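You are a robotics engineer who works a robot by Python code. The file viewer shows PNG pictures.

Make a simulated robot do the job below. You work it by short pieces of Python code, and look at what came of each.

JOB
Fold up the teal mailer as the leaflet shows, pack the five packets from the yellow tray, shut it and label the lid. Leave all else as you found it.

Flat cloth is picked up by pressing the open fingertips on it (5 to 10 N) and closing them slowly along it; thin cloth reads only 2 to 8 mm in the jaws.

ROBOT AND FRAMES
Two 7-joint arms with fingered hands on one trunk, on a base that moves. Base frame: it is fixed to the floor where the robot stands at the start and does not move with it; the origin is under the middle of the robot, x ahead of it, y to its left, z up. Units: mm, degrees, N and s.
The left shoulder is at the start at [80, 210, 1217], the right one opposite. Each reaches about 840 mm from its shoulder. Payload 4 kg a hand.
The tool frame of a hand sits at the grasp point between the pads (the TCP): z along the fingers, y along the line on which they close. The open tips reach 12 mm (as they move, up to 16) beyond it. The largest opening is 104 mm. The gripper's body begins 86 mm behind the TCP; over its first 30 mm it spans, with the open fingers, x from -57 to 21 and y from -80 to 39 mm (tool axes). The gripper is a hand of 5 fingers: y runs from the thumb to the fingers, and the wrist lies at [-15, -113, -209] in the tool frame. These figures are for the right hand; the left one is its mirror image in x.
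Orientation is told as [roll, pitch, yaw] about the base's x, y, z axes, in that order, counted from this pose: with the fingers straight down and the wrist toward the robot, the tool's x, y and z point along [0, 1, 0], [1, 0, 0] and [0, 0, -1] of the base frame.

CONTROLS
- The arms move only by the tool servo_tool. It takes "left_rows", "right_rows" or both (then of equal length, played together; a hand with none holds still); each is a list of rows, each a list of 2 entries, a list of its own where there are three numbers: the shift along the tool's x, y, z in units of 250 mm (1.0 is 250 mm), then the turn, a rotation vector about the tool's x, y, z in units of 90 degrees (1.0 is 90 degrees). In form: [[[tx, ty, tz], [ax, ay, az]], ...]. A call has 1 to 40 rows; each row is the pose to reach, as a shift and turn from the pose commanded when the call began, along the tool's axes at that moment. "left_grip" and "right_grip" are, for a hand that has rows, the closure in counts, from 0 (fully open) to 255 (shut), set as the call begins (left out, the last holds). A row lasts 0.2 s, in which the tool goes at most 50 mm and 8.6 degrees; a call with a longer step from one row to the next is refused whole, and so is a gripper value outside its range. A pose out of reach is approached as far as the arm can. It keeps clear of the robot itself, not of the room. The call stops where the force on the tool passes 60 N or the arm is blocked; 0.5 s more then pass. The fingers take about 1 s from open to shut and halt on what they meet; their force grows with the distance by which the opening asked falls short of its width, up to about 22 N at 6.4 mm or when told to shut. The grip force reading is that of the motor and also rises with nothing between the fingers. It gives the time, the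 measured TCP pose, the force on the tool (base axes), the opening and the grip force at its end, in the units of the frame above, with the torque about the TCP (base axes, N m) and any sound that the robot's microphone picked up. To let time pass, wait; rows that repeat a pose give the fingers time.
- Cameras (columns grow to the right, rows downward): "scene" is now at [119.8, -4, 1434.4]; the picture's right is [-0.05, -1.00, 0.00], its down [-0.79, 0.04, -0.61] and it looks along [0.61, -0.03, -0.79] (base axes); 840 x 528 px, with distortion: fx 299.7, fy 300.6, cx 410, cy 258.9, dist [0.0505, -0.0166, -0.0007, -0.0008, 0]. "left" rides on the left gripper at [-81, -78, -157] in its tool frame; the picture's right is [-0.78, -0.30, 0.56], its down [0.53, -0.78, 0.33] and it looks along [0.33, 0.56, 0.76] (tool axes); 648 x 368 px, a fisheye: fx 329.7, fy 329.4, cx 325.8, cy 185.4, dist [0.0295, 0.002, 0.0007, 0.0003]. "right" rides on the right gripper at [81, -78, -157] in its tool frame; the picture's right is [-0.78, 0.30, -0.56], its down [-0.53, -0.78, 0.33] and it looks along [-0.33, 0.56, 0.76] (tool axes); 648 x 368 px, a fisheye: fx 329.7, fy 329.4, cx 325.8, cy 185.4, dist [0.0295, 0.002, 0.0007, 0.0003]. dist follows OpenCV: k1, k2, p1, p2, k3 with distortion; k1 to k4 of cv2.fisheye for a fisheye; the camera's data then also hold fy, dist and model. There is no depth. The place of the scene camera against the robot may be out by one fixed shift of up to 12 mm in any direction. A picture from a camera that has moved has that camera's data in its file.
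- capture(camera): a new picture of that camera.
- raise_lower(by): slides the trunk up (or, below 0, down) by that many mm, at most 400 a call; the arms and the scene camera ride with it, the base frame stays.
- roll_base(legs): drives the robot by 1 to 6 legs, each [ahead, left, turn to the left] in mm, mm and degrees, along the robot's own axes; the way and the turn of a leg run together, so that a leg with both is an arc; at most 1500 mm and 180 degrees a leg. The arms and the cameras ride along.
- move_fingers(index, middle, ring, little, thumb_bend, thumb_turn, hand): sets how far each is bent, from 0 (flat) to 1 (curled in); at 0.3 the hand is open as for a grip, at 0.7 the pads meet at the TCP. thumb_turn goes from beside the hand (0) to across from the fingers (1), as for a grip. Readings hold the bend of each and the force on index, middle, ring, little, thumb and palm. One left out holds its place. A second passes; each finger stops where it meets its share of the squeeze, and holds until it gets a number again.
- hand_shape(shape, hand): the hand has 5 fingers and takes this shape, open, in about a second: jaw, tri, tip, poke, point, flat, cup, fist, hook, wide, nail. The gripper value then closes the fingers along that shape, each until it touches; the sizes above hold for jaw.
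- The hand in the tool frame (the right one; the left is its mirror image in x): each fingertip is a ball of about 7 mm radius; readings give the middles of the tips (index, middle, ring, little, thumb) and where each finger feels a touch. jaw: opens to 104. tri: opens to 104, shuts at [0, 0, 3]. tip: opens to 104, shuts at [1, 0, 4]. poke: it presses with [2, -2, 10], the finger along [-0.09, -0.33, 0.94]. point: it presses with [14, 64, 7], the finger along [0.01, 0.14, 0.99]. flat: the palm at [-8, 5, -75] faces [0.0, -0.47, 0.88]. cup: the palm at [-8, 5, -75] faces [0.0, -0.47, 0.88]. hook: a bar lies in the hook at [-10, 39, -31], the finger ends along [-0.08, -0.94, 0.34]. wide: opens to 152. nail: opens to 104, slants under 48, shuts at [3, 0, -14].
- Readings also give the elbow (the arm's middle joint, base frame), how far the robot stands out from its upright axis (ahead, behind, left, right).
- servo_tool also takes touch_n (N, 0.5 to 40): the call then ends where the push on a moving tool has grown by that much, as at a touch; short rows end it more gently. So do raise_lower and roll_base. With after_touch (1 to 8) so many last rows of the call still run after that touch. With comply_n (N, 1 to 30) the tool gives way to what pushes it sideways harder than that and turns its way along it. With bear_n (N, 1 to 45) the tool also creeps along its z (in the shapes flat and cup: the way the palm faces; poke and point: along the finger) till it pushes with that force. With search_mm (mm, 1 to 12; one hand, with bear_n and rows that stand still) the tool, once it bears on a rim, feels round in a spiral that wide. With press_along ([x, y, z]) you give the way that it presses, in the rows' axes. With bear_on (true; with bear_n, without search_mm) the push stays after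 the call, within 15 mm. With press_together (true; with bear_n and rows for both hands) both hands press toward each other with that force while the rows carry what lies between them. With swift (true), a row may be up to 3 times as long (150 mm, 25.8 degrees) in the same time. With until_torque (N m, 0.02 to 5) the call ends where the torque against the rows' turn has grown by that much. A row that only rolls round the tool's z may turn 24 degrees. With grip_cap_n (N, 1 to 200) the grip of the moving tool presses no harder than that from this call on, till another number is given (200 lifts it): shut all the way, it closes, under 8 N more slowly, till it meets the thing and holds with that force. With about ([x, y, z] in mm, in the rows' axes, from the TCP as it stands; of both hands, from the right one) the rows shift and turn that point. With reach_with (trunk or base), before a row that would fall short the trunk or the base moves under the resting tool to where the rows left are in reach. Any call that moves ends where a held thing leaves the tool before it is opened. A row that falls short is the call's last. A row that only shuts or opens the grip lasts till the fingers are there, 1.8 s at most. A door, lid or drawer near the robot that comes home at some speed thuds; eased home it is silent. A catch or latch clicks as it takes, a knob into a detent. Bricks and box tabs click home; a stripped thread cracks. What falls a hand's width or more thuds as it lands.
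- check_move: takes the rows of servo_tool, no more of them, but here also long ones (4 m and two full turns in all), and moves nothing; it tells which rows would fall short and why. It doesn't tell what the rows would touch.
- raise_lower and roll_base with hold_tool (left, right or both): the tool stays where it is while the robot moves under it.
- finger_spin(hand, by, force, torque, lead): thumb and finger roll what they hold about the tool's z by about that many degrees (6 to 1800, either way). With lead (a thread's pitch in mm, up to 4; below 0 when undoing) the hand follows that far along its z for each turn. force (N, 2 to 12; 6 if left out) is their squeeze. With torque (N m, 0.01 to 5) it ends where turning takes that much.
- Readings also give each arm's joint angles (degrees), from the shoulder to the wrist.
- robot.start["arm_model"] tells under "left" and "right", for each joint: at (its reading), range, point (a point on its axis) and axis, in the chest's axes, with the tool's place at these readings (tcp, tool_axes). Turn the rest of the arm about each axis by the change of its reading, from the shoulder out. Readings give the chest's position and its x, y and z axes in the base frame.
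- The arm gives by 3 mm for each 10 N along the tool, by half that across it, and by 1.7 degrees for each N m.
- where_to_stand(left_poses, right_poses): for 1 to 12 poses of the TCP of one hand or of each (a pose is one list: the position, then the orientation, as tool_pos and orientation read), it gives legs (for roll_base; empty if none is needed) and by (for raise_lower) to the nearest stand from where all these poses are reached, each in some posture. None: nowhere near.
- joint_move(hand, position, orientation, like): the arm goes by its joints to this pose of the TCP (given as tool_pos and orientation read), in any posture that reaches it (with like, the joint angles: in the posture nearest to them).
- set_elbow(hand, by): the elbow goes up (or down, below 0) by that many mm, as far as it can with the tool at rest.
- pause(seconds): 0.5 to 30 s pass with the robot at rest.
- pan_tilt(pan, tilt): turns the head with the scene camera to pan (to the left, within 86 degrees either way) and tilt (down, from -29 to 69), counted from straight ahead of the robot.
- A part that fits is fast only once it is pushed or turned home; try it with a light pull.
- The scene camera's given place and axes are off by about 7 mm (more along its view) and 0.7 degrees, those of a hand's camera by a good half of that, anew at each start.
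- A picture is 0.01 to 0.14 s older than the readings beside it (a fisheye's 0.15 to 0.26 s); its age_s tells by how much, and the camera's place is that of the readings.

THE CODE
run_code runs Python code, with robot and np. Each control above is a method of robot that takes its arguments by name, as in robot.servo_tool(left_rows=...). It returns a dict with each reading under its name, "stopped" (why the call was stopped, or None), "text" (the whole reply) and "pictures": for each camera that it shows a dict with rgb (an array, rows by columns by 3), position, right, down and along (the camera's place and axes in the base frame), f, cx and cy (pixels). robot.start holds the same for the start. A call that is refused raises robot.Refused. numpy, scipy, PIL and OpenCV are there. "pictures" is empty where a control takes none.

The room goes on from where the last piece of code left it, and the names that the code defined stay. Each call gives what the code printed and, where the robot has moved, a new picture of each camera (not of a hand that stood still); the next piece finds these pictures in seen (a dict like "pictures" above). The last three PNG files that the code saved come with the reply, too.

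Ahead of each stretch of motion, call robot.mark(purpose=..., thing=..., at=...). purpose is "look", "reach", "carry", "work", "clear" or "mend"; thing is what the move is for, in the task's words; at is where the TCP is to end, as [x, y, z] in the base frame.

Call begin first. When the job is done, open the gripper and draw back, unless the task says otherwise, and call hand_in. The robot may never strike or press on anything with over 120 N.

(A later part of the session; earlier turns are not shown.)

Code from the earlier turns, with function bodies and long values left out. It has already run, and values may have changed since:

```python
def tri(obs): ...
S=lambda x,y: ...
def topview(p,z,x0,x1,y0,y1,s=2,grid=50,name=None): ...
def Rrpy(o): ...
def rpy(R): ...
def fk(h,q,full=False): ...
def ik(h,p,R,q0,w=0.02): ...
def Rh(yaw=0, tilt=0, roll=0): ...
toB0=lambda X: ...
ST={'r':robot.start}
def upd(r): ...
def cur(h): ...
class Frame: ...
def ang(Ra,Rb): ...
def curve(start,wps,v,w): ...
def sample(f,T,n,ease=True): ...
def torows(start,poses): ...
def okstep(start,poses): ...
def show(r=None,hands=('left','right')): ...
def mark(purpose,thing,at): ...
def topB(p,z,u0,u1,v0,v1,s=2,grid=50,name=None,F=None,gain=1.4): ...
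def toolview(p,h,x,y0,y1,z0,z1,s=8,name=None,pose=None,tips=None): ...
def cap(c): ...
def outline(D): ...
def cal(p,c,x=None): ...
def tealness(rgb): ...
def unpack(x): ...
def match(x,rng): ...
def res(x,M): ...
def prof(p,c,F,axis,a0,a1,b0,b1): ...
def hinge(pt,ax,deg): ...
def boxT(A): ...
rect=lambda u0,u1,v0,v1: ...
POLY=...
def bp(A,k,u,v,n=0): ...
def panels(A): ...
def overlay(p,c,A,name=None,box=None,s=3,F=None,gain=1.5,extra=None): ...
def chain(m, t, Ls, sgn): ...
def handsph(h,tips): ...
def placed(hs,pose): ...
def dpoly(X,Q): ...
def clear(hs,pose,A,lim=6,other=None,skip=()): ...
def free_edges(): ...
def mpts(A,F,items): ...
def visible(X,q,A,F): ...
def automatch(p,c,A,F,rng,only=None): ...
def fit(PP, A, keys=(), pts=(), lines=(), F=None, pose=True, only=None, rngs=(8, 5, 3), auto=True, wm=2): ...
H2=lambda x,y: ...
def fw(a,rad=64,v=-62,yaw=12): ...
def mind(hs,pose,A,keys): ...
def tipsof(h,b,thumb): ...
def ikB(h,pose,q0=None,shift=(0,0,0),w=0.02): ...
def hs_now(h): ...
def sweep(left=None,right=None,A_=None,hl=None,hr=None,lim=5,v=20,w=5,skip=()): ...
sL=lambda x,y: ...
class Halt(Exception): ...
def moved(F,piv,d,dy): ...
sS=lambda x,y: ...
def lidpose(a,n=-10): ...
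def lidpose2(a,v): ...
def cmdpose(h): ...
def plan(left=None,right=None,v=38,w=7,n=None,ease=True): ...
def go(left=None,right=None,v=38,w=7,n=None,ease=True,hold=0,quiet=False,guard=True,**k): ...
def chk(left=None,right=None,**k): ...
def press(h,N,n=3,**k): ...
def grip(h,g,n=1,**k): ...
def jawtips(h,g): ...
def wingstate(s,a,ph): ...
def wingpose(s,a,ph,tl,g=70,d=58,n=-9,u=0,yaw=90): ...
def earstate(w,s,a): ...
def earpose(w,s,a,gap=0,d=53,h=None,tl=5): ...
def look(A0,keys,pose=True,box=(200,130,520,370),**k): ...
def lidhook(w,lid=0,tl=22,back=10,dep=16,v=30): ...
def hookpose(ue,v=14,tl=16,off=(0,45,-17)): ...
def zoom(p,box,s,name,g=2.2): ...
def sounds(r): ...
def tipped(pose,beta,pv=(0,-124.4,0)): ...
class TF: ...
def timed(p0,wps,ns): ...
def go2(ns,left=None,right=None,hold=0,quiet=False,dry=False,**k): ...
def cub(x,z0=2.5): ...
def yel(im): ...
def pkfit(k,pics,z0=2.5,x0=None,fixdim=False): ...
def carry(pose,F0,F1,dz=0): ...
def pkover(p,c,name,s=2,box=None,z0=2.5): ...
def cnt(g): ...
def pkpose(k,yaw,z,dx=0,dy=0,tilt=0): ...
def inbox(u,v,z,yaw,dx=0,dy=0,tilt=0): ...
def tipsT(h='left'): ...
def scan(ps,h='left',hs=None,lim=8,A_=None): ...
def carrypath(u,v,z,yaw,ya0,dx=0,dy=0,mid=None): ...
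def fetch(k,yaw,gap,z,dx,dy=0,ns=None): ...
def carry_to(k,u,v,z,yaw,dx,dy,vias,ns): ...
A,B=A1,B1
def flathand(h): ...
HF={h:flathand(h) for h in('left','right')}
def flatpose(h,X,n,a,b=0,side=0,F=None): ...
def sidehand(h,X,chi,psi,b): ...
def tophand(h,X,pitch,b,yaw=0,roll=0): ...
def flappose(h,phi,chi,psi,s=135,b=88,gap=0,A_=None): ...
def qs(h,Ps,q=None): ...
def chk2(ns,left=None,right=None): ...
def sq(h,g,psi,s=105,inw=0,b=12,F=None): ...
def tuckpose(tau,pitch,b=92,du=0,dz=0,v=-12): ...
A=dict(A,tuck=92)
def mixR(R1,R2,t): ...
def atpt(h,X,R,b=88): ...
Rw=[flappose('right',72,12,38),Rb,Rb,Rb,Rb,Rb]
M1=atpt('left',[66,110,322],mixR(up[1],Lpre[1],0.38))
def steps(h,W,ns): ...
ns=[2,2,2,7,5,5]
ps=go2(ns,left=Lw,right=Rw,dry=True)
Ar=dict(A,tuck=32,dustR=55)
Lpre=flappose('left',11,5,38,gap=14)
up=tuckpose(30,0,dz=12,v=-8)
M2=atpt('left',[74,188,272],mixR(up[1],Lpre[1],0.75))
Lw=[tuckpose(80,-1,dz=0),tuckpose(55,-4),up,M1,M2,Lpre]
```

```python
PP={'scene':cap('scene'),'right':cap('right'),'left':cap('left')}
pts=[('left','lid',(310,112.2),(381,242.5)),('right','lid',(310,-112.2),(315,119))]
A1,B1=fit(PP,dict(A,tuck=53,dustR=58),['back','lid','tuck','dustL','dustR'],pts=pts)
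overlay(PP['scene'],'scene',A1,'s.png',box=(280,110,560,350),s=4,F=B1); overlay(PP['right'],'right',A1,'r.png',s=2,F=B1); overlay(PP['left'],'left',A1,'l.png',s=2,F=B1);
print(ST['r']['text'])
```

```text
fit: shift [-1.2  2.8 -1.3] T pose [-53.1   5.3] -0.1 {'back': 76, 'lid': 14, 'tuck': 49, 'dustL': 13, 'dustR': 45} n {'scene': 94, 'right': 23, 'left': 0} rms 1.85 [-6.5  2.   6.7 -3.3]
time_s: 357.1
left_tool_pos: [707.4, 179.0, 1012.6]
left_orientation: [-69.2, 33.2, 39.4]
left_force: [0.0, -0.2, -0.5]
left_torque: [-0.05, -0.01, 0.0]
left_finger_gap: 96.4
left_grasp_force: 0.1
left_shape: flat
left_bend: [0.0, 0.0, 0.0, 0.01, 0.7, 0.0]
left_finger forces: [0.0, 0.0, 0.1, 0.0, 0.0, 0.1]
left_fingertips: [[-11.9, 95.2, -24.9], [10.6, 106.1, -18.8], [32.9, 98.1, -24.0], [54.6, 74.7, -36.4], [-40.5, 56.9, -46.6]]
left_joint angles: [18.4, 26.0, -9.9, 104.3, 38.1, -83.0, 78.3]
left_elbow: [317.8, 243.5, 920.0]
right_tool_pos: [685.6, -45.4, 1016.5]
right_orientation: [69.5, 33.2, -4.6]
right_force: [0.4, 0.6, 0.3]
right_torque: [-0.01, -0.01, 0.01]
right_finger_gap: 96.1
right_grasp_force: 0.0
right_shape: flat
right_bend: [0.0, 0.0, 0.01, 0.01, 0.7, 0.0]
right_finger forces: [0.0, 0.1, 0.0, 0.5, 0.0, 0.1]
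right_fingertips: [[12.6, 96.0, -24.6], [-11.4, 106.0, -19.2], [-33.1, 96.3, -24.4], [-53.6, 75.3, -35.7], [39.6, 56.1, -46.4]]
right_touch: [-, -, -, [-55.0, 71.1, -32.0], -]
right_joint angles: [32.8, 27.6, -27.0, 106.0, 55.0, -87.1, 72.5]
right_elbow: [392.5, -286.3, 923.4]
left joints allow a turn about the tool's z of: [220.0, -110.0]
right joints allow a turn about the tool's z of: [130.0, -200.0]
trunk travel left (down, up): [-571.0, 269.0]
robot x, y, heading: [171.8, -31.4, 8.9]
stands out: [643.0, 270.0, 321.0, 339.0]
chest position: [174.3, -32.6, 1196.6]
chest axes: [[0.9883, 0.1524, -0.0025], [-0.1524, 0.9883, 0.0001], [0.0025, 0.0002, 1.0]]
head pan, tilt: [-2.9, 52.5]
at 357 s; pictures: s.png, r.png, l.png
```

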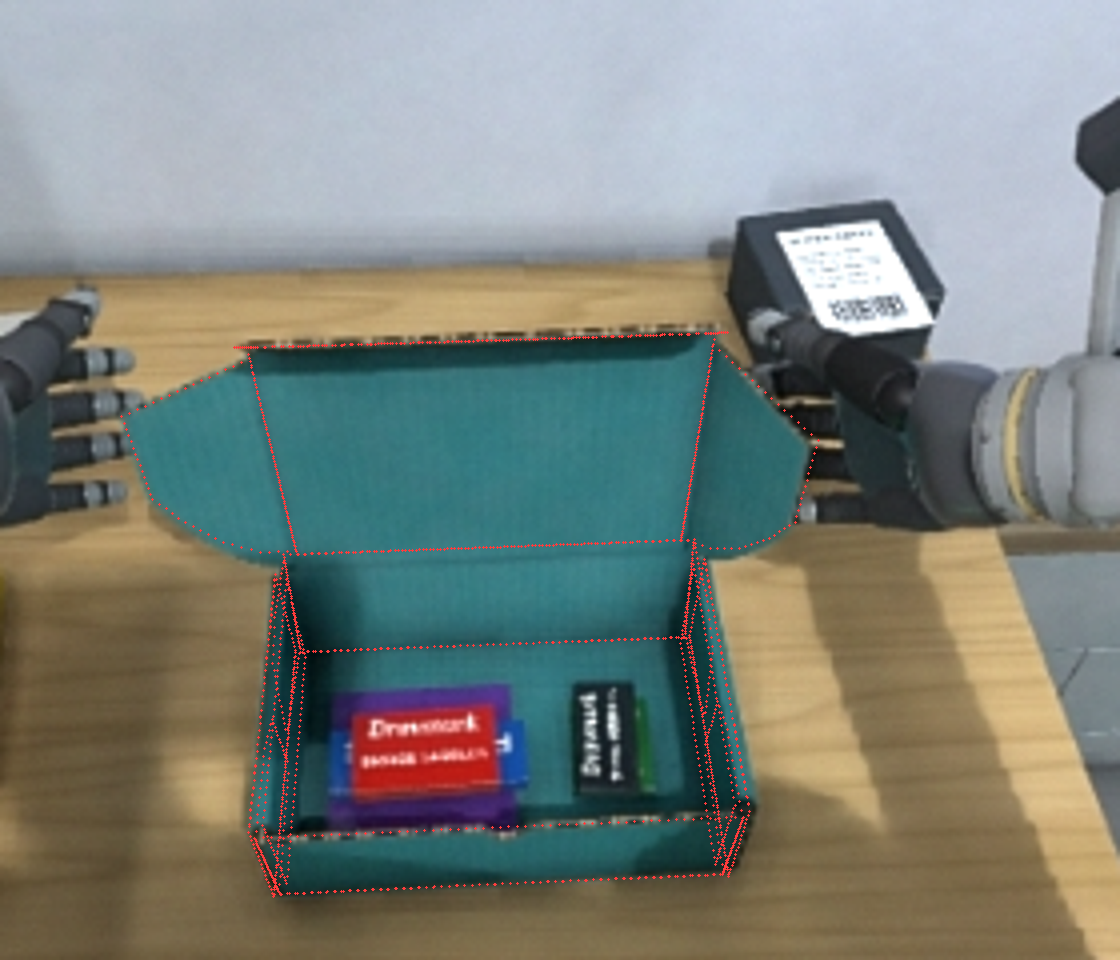

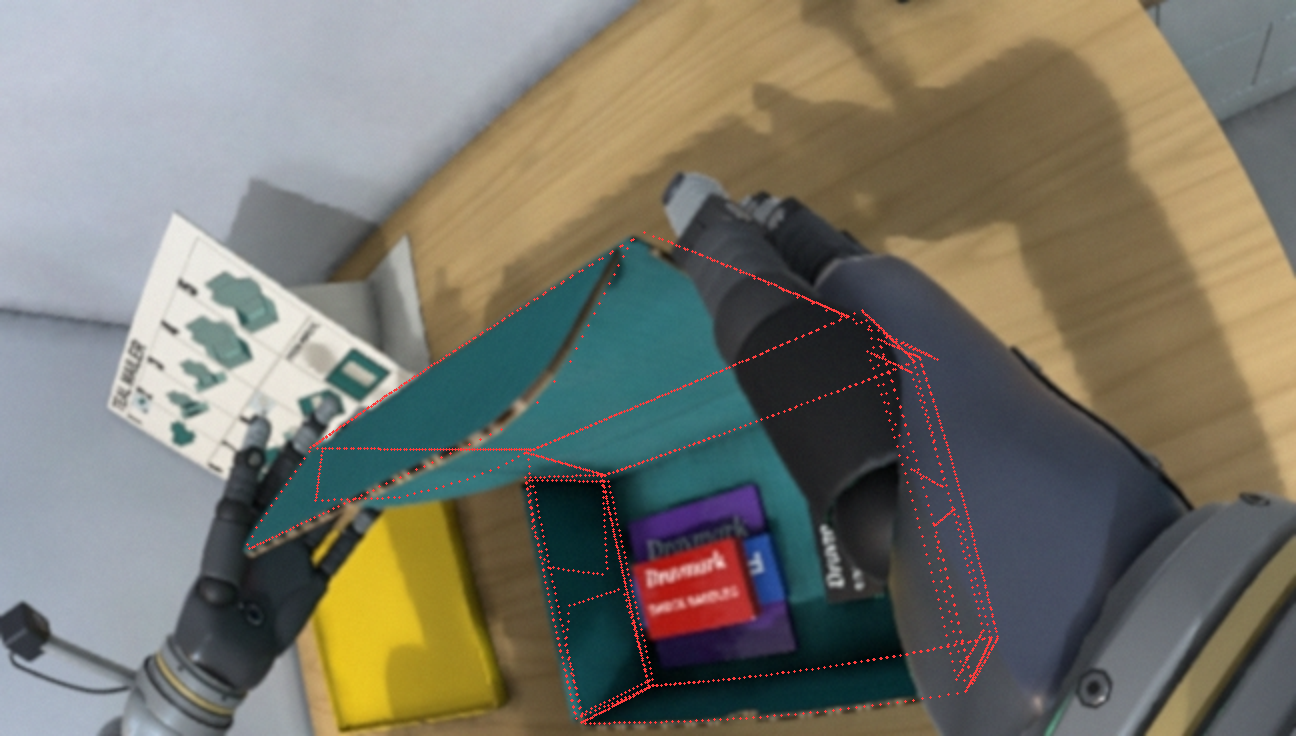

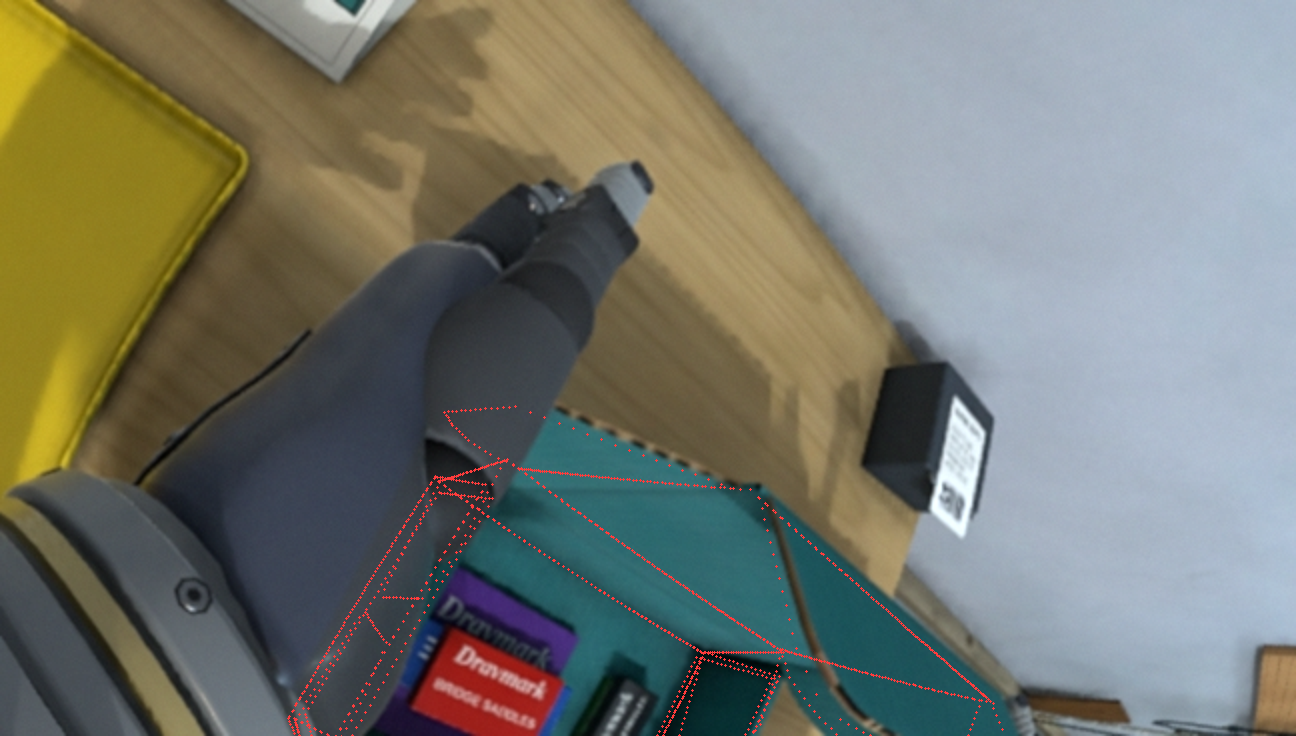

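```python
A=dict(A,tuck=52,dustR=55,dustL=9)
for s_ in (135,146,152):
    p=flappose('left',91,0,38,s=s_); print(s_,'mid tip',B.l(p[0]+p[1]@[10.5,105.5,-19]),'idx',B.l(p[0]+p[1]@[-11,96.5,-25]))
for s_,b_ in ((100,8),(105,8)):
  for g,psi in ((0,38),(25,25),(45,12),(52,8),(56,2),(60,0)):
    p=sq('left',g,psi,s=s_,b=b_); Ag=dict(A,lid=A['lid']+g,dustL=90,dustR=90)
    c=clear(HF['left'],p,Ag,lim=10,skip=('lid','dustL','tuck'))
    q,e=ikB('left',p)
    print(s_,g,psi,np.round(B.l(p[0]+p[1]@[10.5,105.5,-19])),c,np.round(q),round(e,1),'wrist',np.round(B.l(p[0]+p[1]@[15,-113,-209])))
```

```text
135 mid tip [ 95.9 119.9 159.3] idx [100.6 120.9 182.9]
146 mid tip [ 96.3 119.9 170.3] idx [101.1 120.9 193.9]
152 mid tip [ 96.5 119.9 176.3] idx [101.3 120.9 199.9]
100 0 38 [ 97. 121. 171.] {} [  7.  20. -17. 118.  21. -82.  98.] 0.0 wrist [-128.  184.  341.]
100 25 25 [ 55. 121. 165.] {} [ 10.  -5. -19. 128.  18. -58.  84.] 0.0 wrist [-202.  184.  280.]
100 45 12 [ 27. 121. 148.] {} [  6. -26. -13. 124.  38. -28.  51.] 0.0 wrist [-250.  184.  202.]
100 52 8 [ 19. 121. 139.] {} [ -8. -29.  -4. 121.  50. -16.  41.] 0.0 wrist [-262.  184.  174.]
100 56 2 [ 14. 121. 135.] {'sideL:little3': 8, 'stripL:little3': 8, 'innerL:little3': 10} [ 33. -36. -24. 115.  85. -36. -11.] 0.0 wrist [-268.  184.  140.]
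100 60 0 [ 10. 121. 129.] {'front:palm': 5, 'earFL:little1': 8, 'earFL:little2': 6, 'earFL:palm': 7, 'earFL:little3': 6, 'sideL:little1': 5, 'sideL:little2': 3, 'sideL:palm': 5, 'sideL:little3': 1, 'stripL:little1': 5, 'stripL:little2': 3, 'stripL:palm': 6, 'stripL:little3': 1, 'innerL:little1': 8, 'innerL:little2': 7, 'innerL:palm': 7, 'innerL:little3': 4} [ 42. -39. -26. 112.  88. -43. -20.] 0.0 wrist [-272.  184.  125.]
105 0 38 [ 97. 121. 176.] {} [  7.  21. -17. 118.  21. -83.  98.] 0.0 wrist [-128.  184.  346.]
105 25 25 [ 54. 121. 169.] {} [ 10.  -4. -19. 129.  17. -59.  84.] 0.0 wrist [-204.  184.  285.]
105 45 12 [ 23. 121. 151.] {} [  6. -26. -13. 125.  37. -28.  52.] 0.0 wrist [-254.  184.  206.]
105 52 8 [ 15. 121. 143.] {} [ -9. -29.  -4. 122.  49. -15.  42.] 0.0 wrist [-266.  184.  178.]
105 56 2 [ 10. 121. 138.] {} [ 33. -37. -24. 116.  85. -36. -11.] 0.0 wrist [-272.  184.  143.]
105 60 0 [  6. 121. 132.] {'front:palm': 8, 'earFL:little2': 9, 'earFL:little3': 8, 'sideL:little1': 8, 'sideL:little2': 6, 'sideL:palm': 8, 'sideL:little3': 4, 'stripL:little1': 8, 'stripL:little2': 6, 'stripL:palm': 10, 'stripL:little3': 4, 'innerL:little2': 9, 'innerL:little3': 6} [ 42. -40. -25. 113.  88. -43. -20.] 0.0 wrist [-276.  184.  127.]
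at 357 s; pictures: none, as the robot has not moved
```

```python
S=146
fl=lambda h,ph,ch,gap=0: flappose(h,ph,ch,38,s=S,gap=gap)
mark('work','left dust flap of the mailer lid',fl('left',91,0)[0])
r=go2([2,4],left=[fl('left',9,5,6),fl('left',9,5,-1)],right=[fl('right',60,18),fl('right',91,0)])
r=go2([2,3],left=[fl('left',20,5,-6),fl('left',42,5,-5)]); show(r,['right'])
PP={'scene':cap('scene'),'right':cap('right'),'left':cap('left')}
Ae=dict(A,dustR=90,dustL=42)
overlay(PP['scene'],'scene',Ae,'s.png',box=(280,110,560,350),s=4); overlay(PP['right'],'right',Ae,'r.png',s=2); overlay(PP['left'],'left',Ae,'l.png',s=2);
```

```text
t 358.8 stopped: None
left B [ 88.5 118.5 228.7] rpyB [-69.2  32.7  29.6] F [0.1 1.2 0.2] gap 96.4 ff [0.0, 0.0, 0.1, 1.1, 0.1, 0.0]
   idx [158.1 180.  194.1] mid [154.1 180.3 168.7] thumb [141.3 182.1 243.7] q [ 18.  28. -12. 105.  37. -83.  82.]
right B [ 36.3 -53.2 230.5] rpyB [ 69.5  33.  -34.3] F [-0.  -1.9  0.5] gap 96.1 ff [0.0, 0.0, 0.0, 1.7, 0.0, 0.1]
   idx [ 101.5 -120.2  195.3] mid [  95.6 -120.2  169.5] thumb [  82.5 -120.5  244.7] q [ 23.  23. -32. 118.  28. -81.  99.]
  >> left_touch: [-, -, -, [54.8, 58.3, -46.3], -]
  >> right_touch: [-, -, -, [-55.0, 72.6, -33.0], -]
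t 360.3 stopped: None
left B [ 54.   96.5 229.2] rpyB [-69.4  32.7  29.7] F [0.3 4.9 0.4] gap 96.4 ff [0.1, 0.1, 0.0, 3.2, 0.0, 0.0]
   idx [123.4 158.2 194.5] mid [119.4 158.4 169.1] thumb [106.4 160.3 244.2] q [ 16.  24. -14. 113.  34. -85.  86.]
  >> left_touch: [-, -, -, [55.5, 57.5, -48.6], -]
  >> right_touch: [-, -, [-33.6, 94.3, -20.3], [-55.3, 73.8, -32.9], -]
t 360.3 stopped: None
right B [ 37.4 -53.8 231.2] rpyB [ 69.4  32.8 -34.6] F [ 0.4 -2.9 -0.2] gap 96.1 ff [0.0, 0.0, 0.9, 1.8, 0.0, 0.0]
   idx [ 102.4 -121.1  196.4] mid [  96.5 -121.2  170.5] thumb [  83.3 -121.2  245.7] q [ 23.  23. -32. 118.  28. -81.  99.]
  >> left_touch: [-, -, -, [55.5, 57.5, -48.6], -]
  >> right_touch: [-, -, [-33.6, 94.3, -20.3], [-55.3, 73.8, -32.9], -]
at 360 s; pictures: scene, right, left, s.png, r.png, l.png
```

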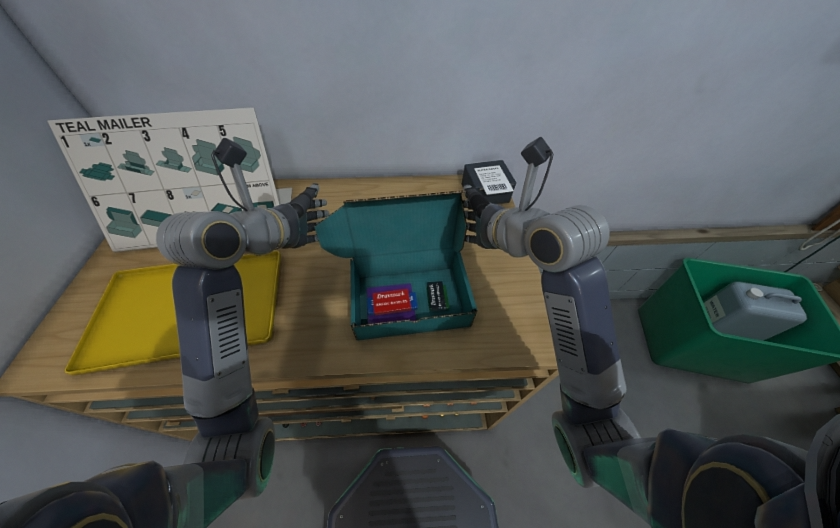

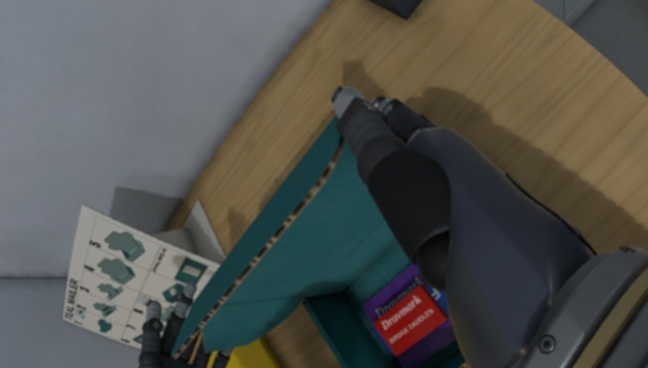

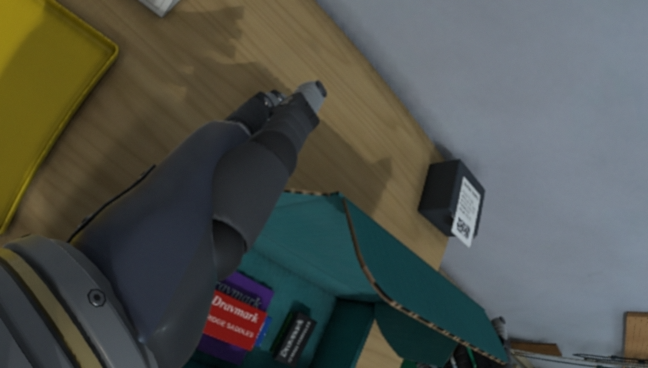

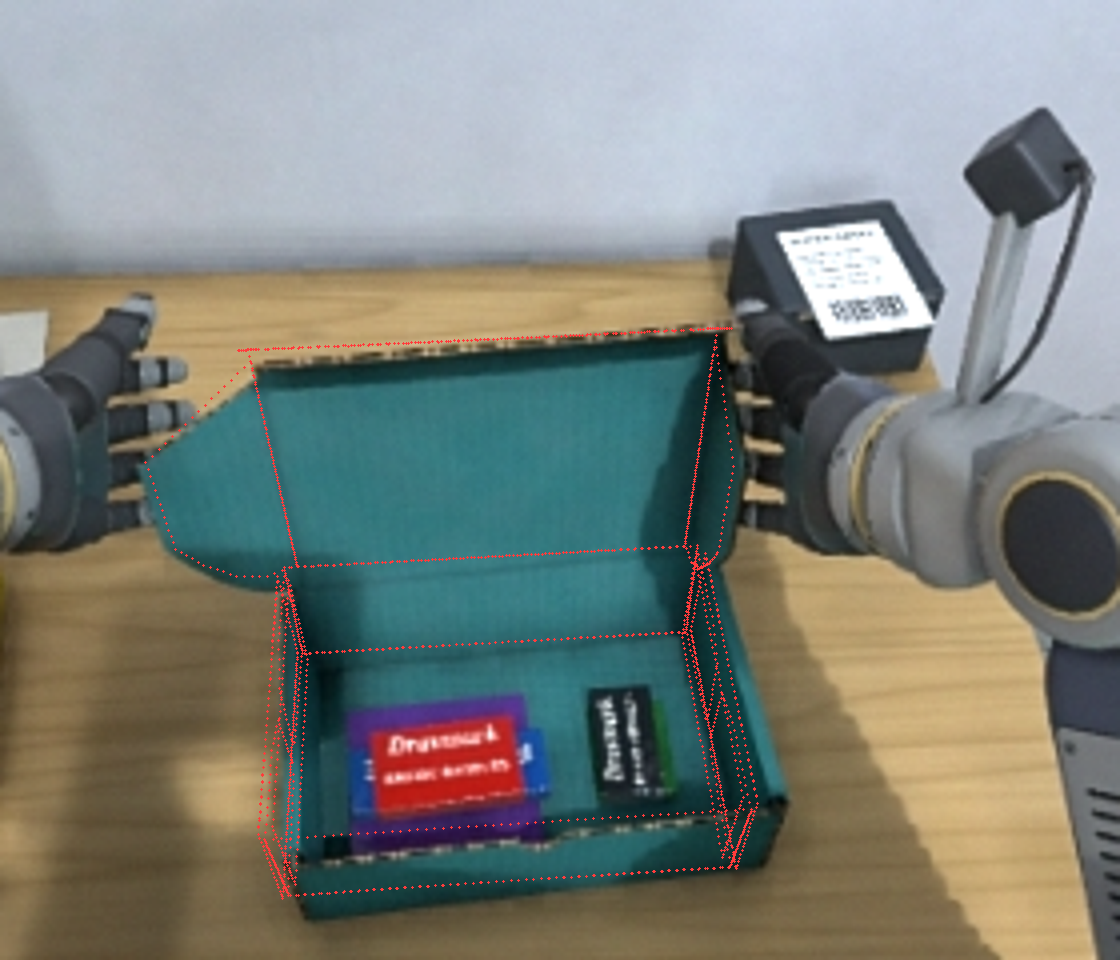

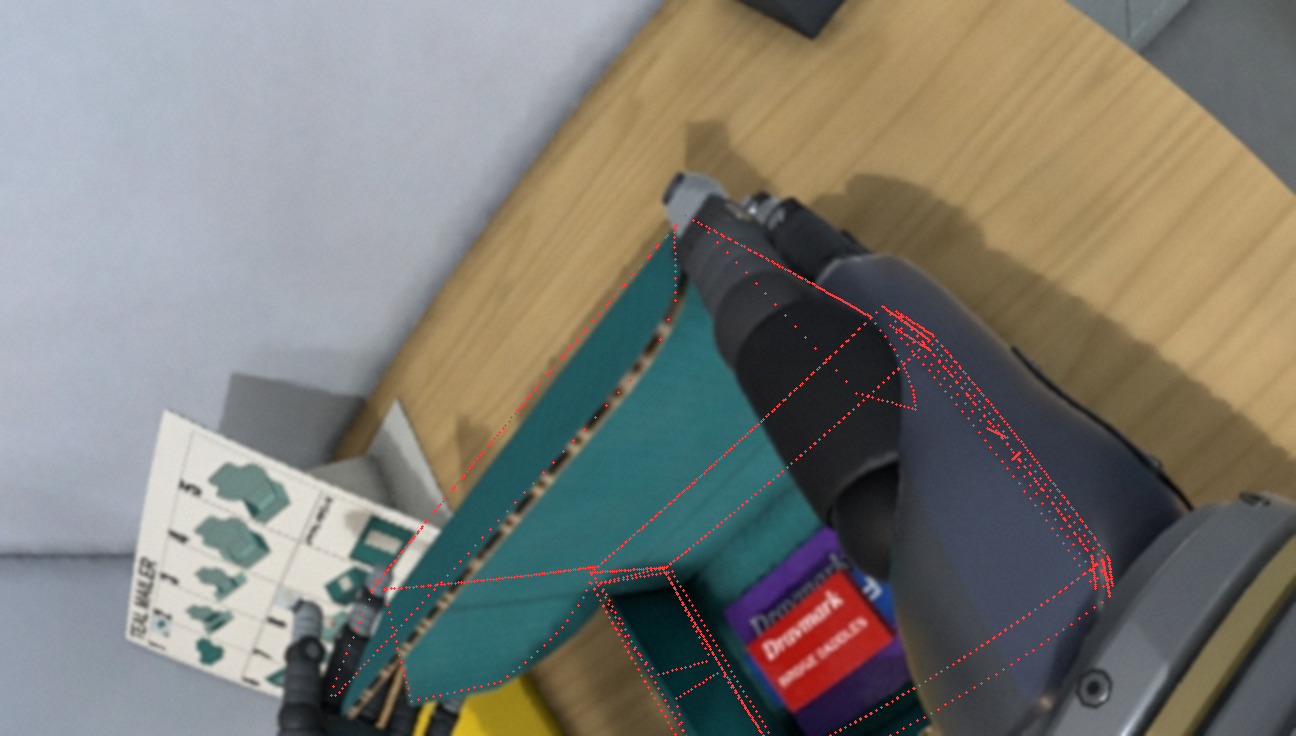

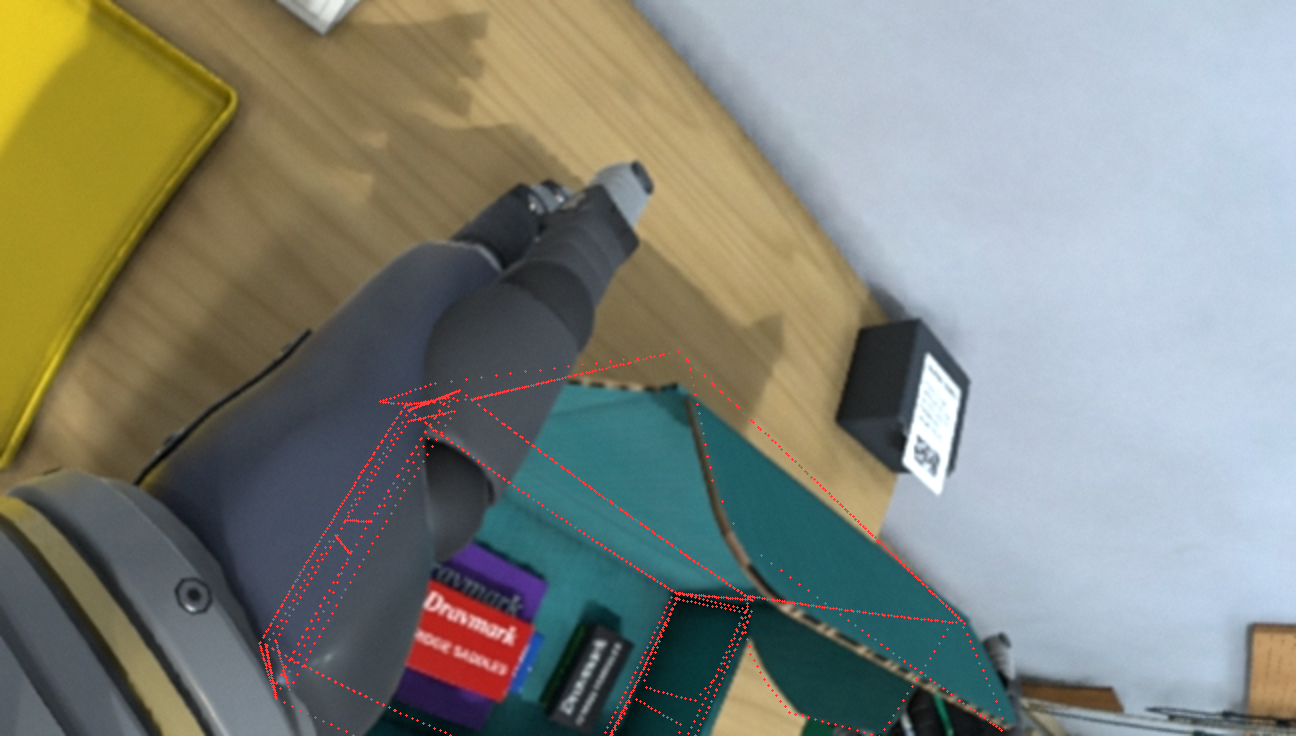

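```python
def sp(x,y,box=(280,110),s=4): return (box[0]+x/s-.5,box[1]+y/s-.5)
print(POLY['front'],POLY['sideR'],POLY['base'] if 'base' in POLY else list(POLY))
B0=Frame(B.w([-7,-11,0]),B.yaw+3.5)
A1,B1=fit(PP,dict(A,dustR=88,dustL=36),['lid','tuck','dustL','dustR'],F=B0,rngs=(5,3,2))
overlay(PP['scene'],'scene',A1,'s.png',box=(280,110,560,350),s=4,F=B1); overlay(PP['right'],'right',A1,'r.png',s=2,F=B1); overlay(PP['left'],'left',A1,'l.png',s=2,F=B1);
```

```text
[(-154.5, -119.8), (-79.3, -119.8), (-79.3, 119.8), (-154.5, 119.8)] [(-80.5, -123), (80.5, -123), (80.5, -198.2), (-80.5, -198.2)] [(-79.3, -123), (79.3, -123), (79.3, 123), (-79.3, 123)]
fit: shift [-3.6  1.6 -0.6] T pose [-62.3  -7.3] 4.0 {'lid': 3, 'tuck': 56, 'dustL': 26, 'dustR': 93} n {'scene': 9, 'right': 1, 'left': 0} rms 0.07 []
at 360 s; pictures: s.png, r.png, l.png
```

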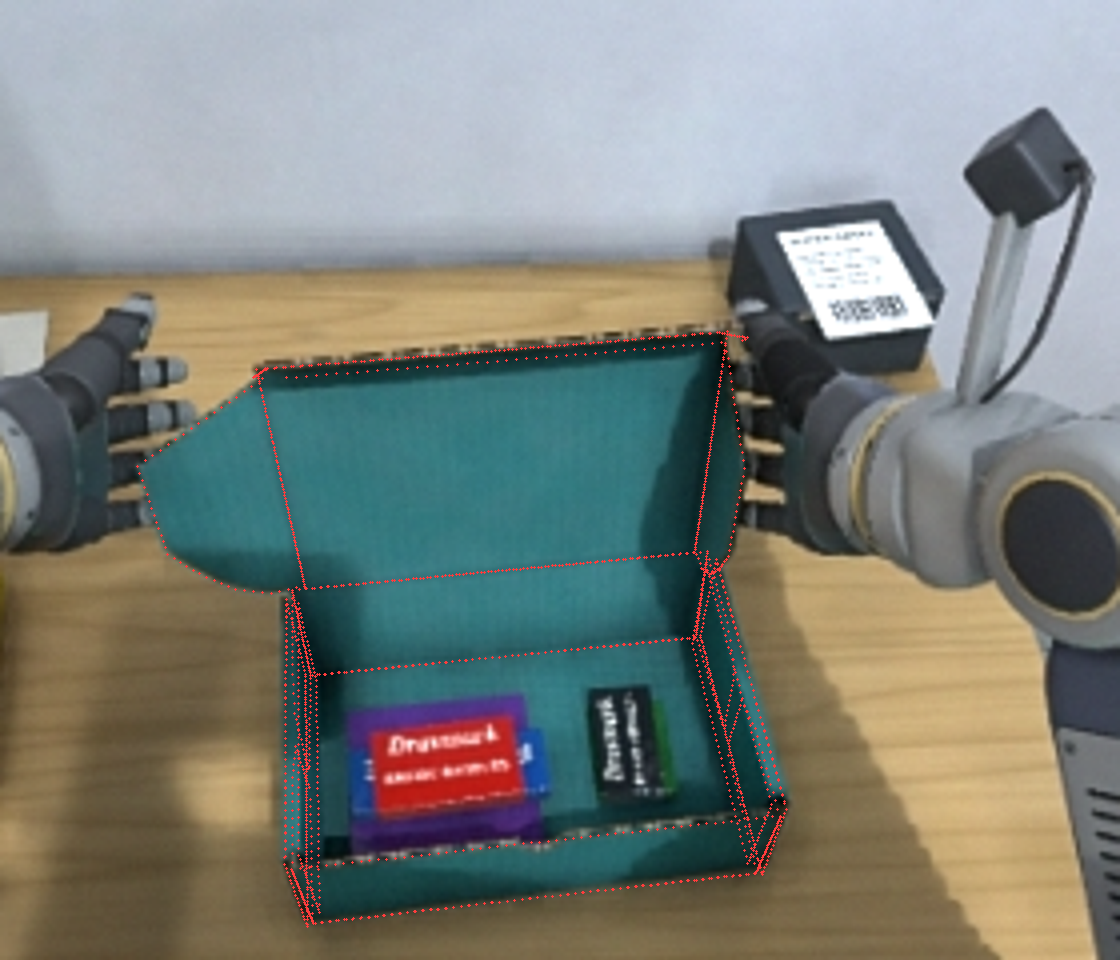

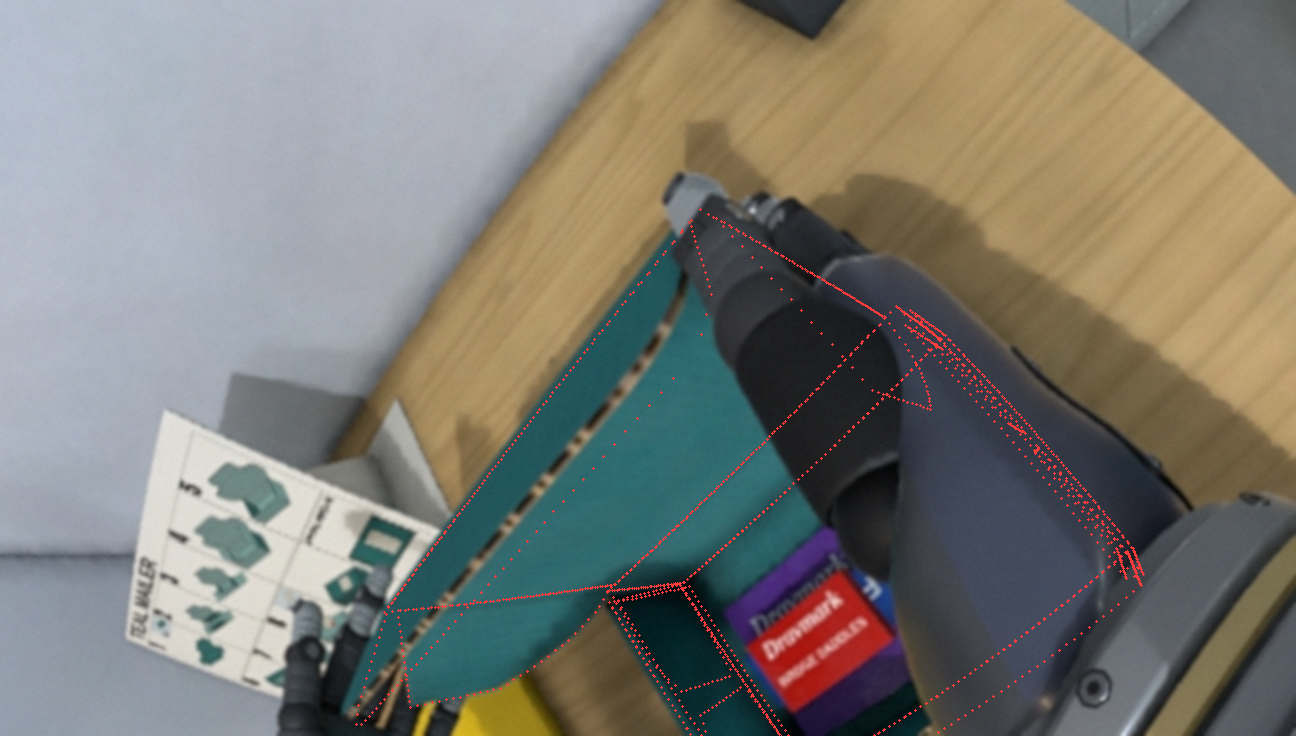

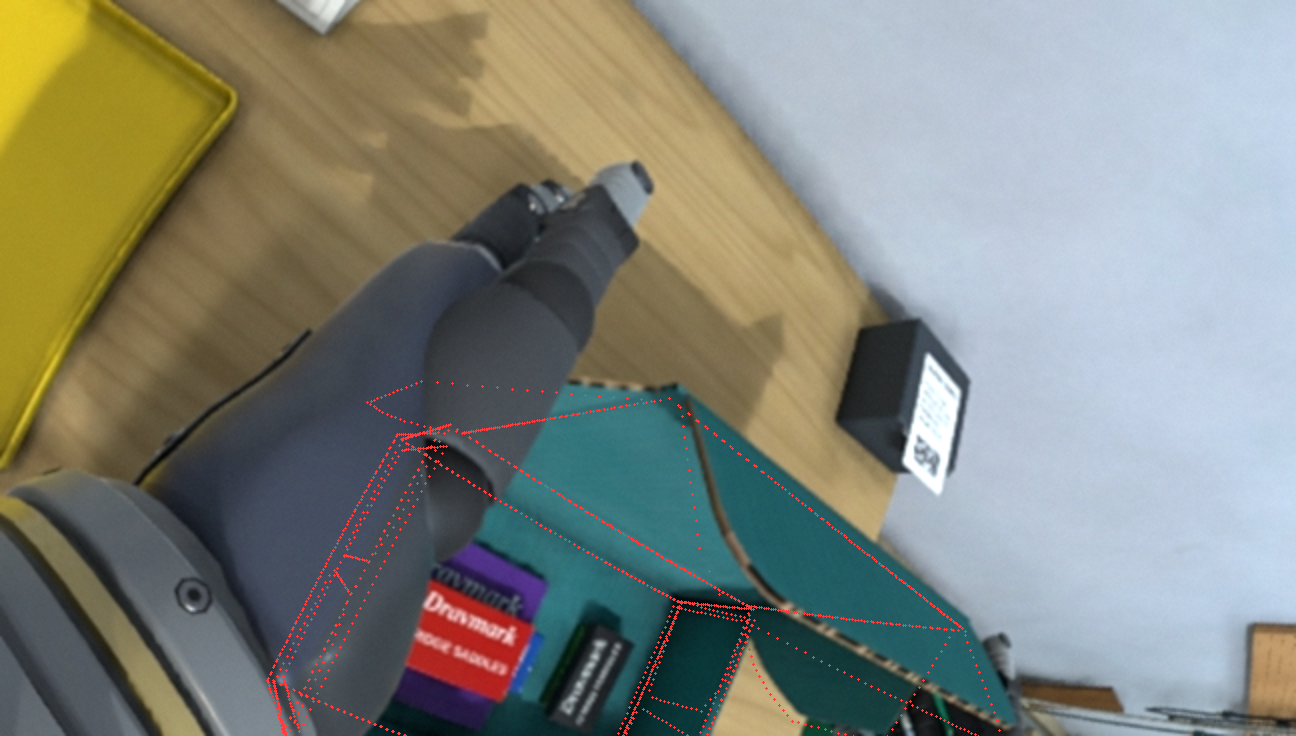

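```python
r=go2([3,3],left=[fl('left',64,4,-4),fl('left',91,0,0)]); show(r,['right'])
PP={'scene':cap('scene'),'right':cap('right'),'left':cap('left')}
A1,B1=fit(PP,dict(A,dustR=88,dustL=86),['lid','tuck','dustL','dustR'],F=B1,rngs=(6,4,3))
overlay(PP['scene'],'scene',A1,'s.png',box=(280,110,560,350),s=4,F=B1); overlay(PP['right'],'right',A1,'r.png',s=2,F=B1); overlay(PP['left'],'left',A1,'l.png',s=2,F=B1);
```

```text
t 362.1 stopped: None
left B [ 36.7  52.8 231.2] rpyB [-69.7  32.5  34.1] F [-0.4  1.9  1. ] gap 96.4 ff [0.0, 0.0, 0.0, 2.0, 0.1, 0.0]
   idx [101.1 119.7 196.7] mid [ 97.3 119.6 171.3] thumb [ 83.8 120.6 246.3] q [  8.  20. -18. 119.  21. -82.  98.]
  >> left_touch: [-, -, -, [53.5, 59.5, -38.8], -]
  >> right_touch: [-, [-11.4, 98.3, -17.6], [-33.1, 95.8, -19.9], [-54.5, 72.7, -31.3], -]
t 362.1 stopped: None
right B [ 37.1 -55.3 231.4] rpyB [ 69.4  32.9 -34.5] F [ 0.7 -3.1  0.3] gap 96.1 ff [0.1, 0.4, 2.0, 0.8, 0.0, 0.0]
   idx [ 102.2 -122.6  196.4] mid [  97.1 -123.1  171.9] thumb [  82.2 -123.   245.7] q [ 23.  23. -32. 118.  28. -81.  99.]
  >> left_touch: [-, -, -, [53.5, 59.5, -38.8], -]
  >> right_touch: [-, [-11.4, 98.3, -17.6], [-33.1, 95.8, -19.9], [-54.5, 72.7, -31.3], -]
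fit: shift [ 0.7 -3.   0.1] T pose [-61.3 -10.3] 4.1 {'lid': 2, 'tuck': 60, 'dustL': 78, 'dustR': 97} n {'scene': 66, 'right': 1, 'left': 14} rms 0.20 []
at 363 s; pictures: scene, left, s.png, r.png, l.png
```

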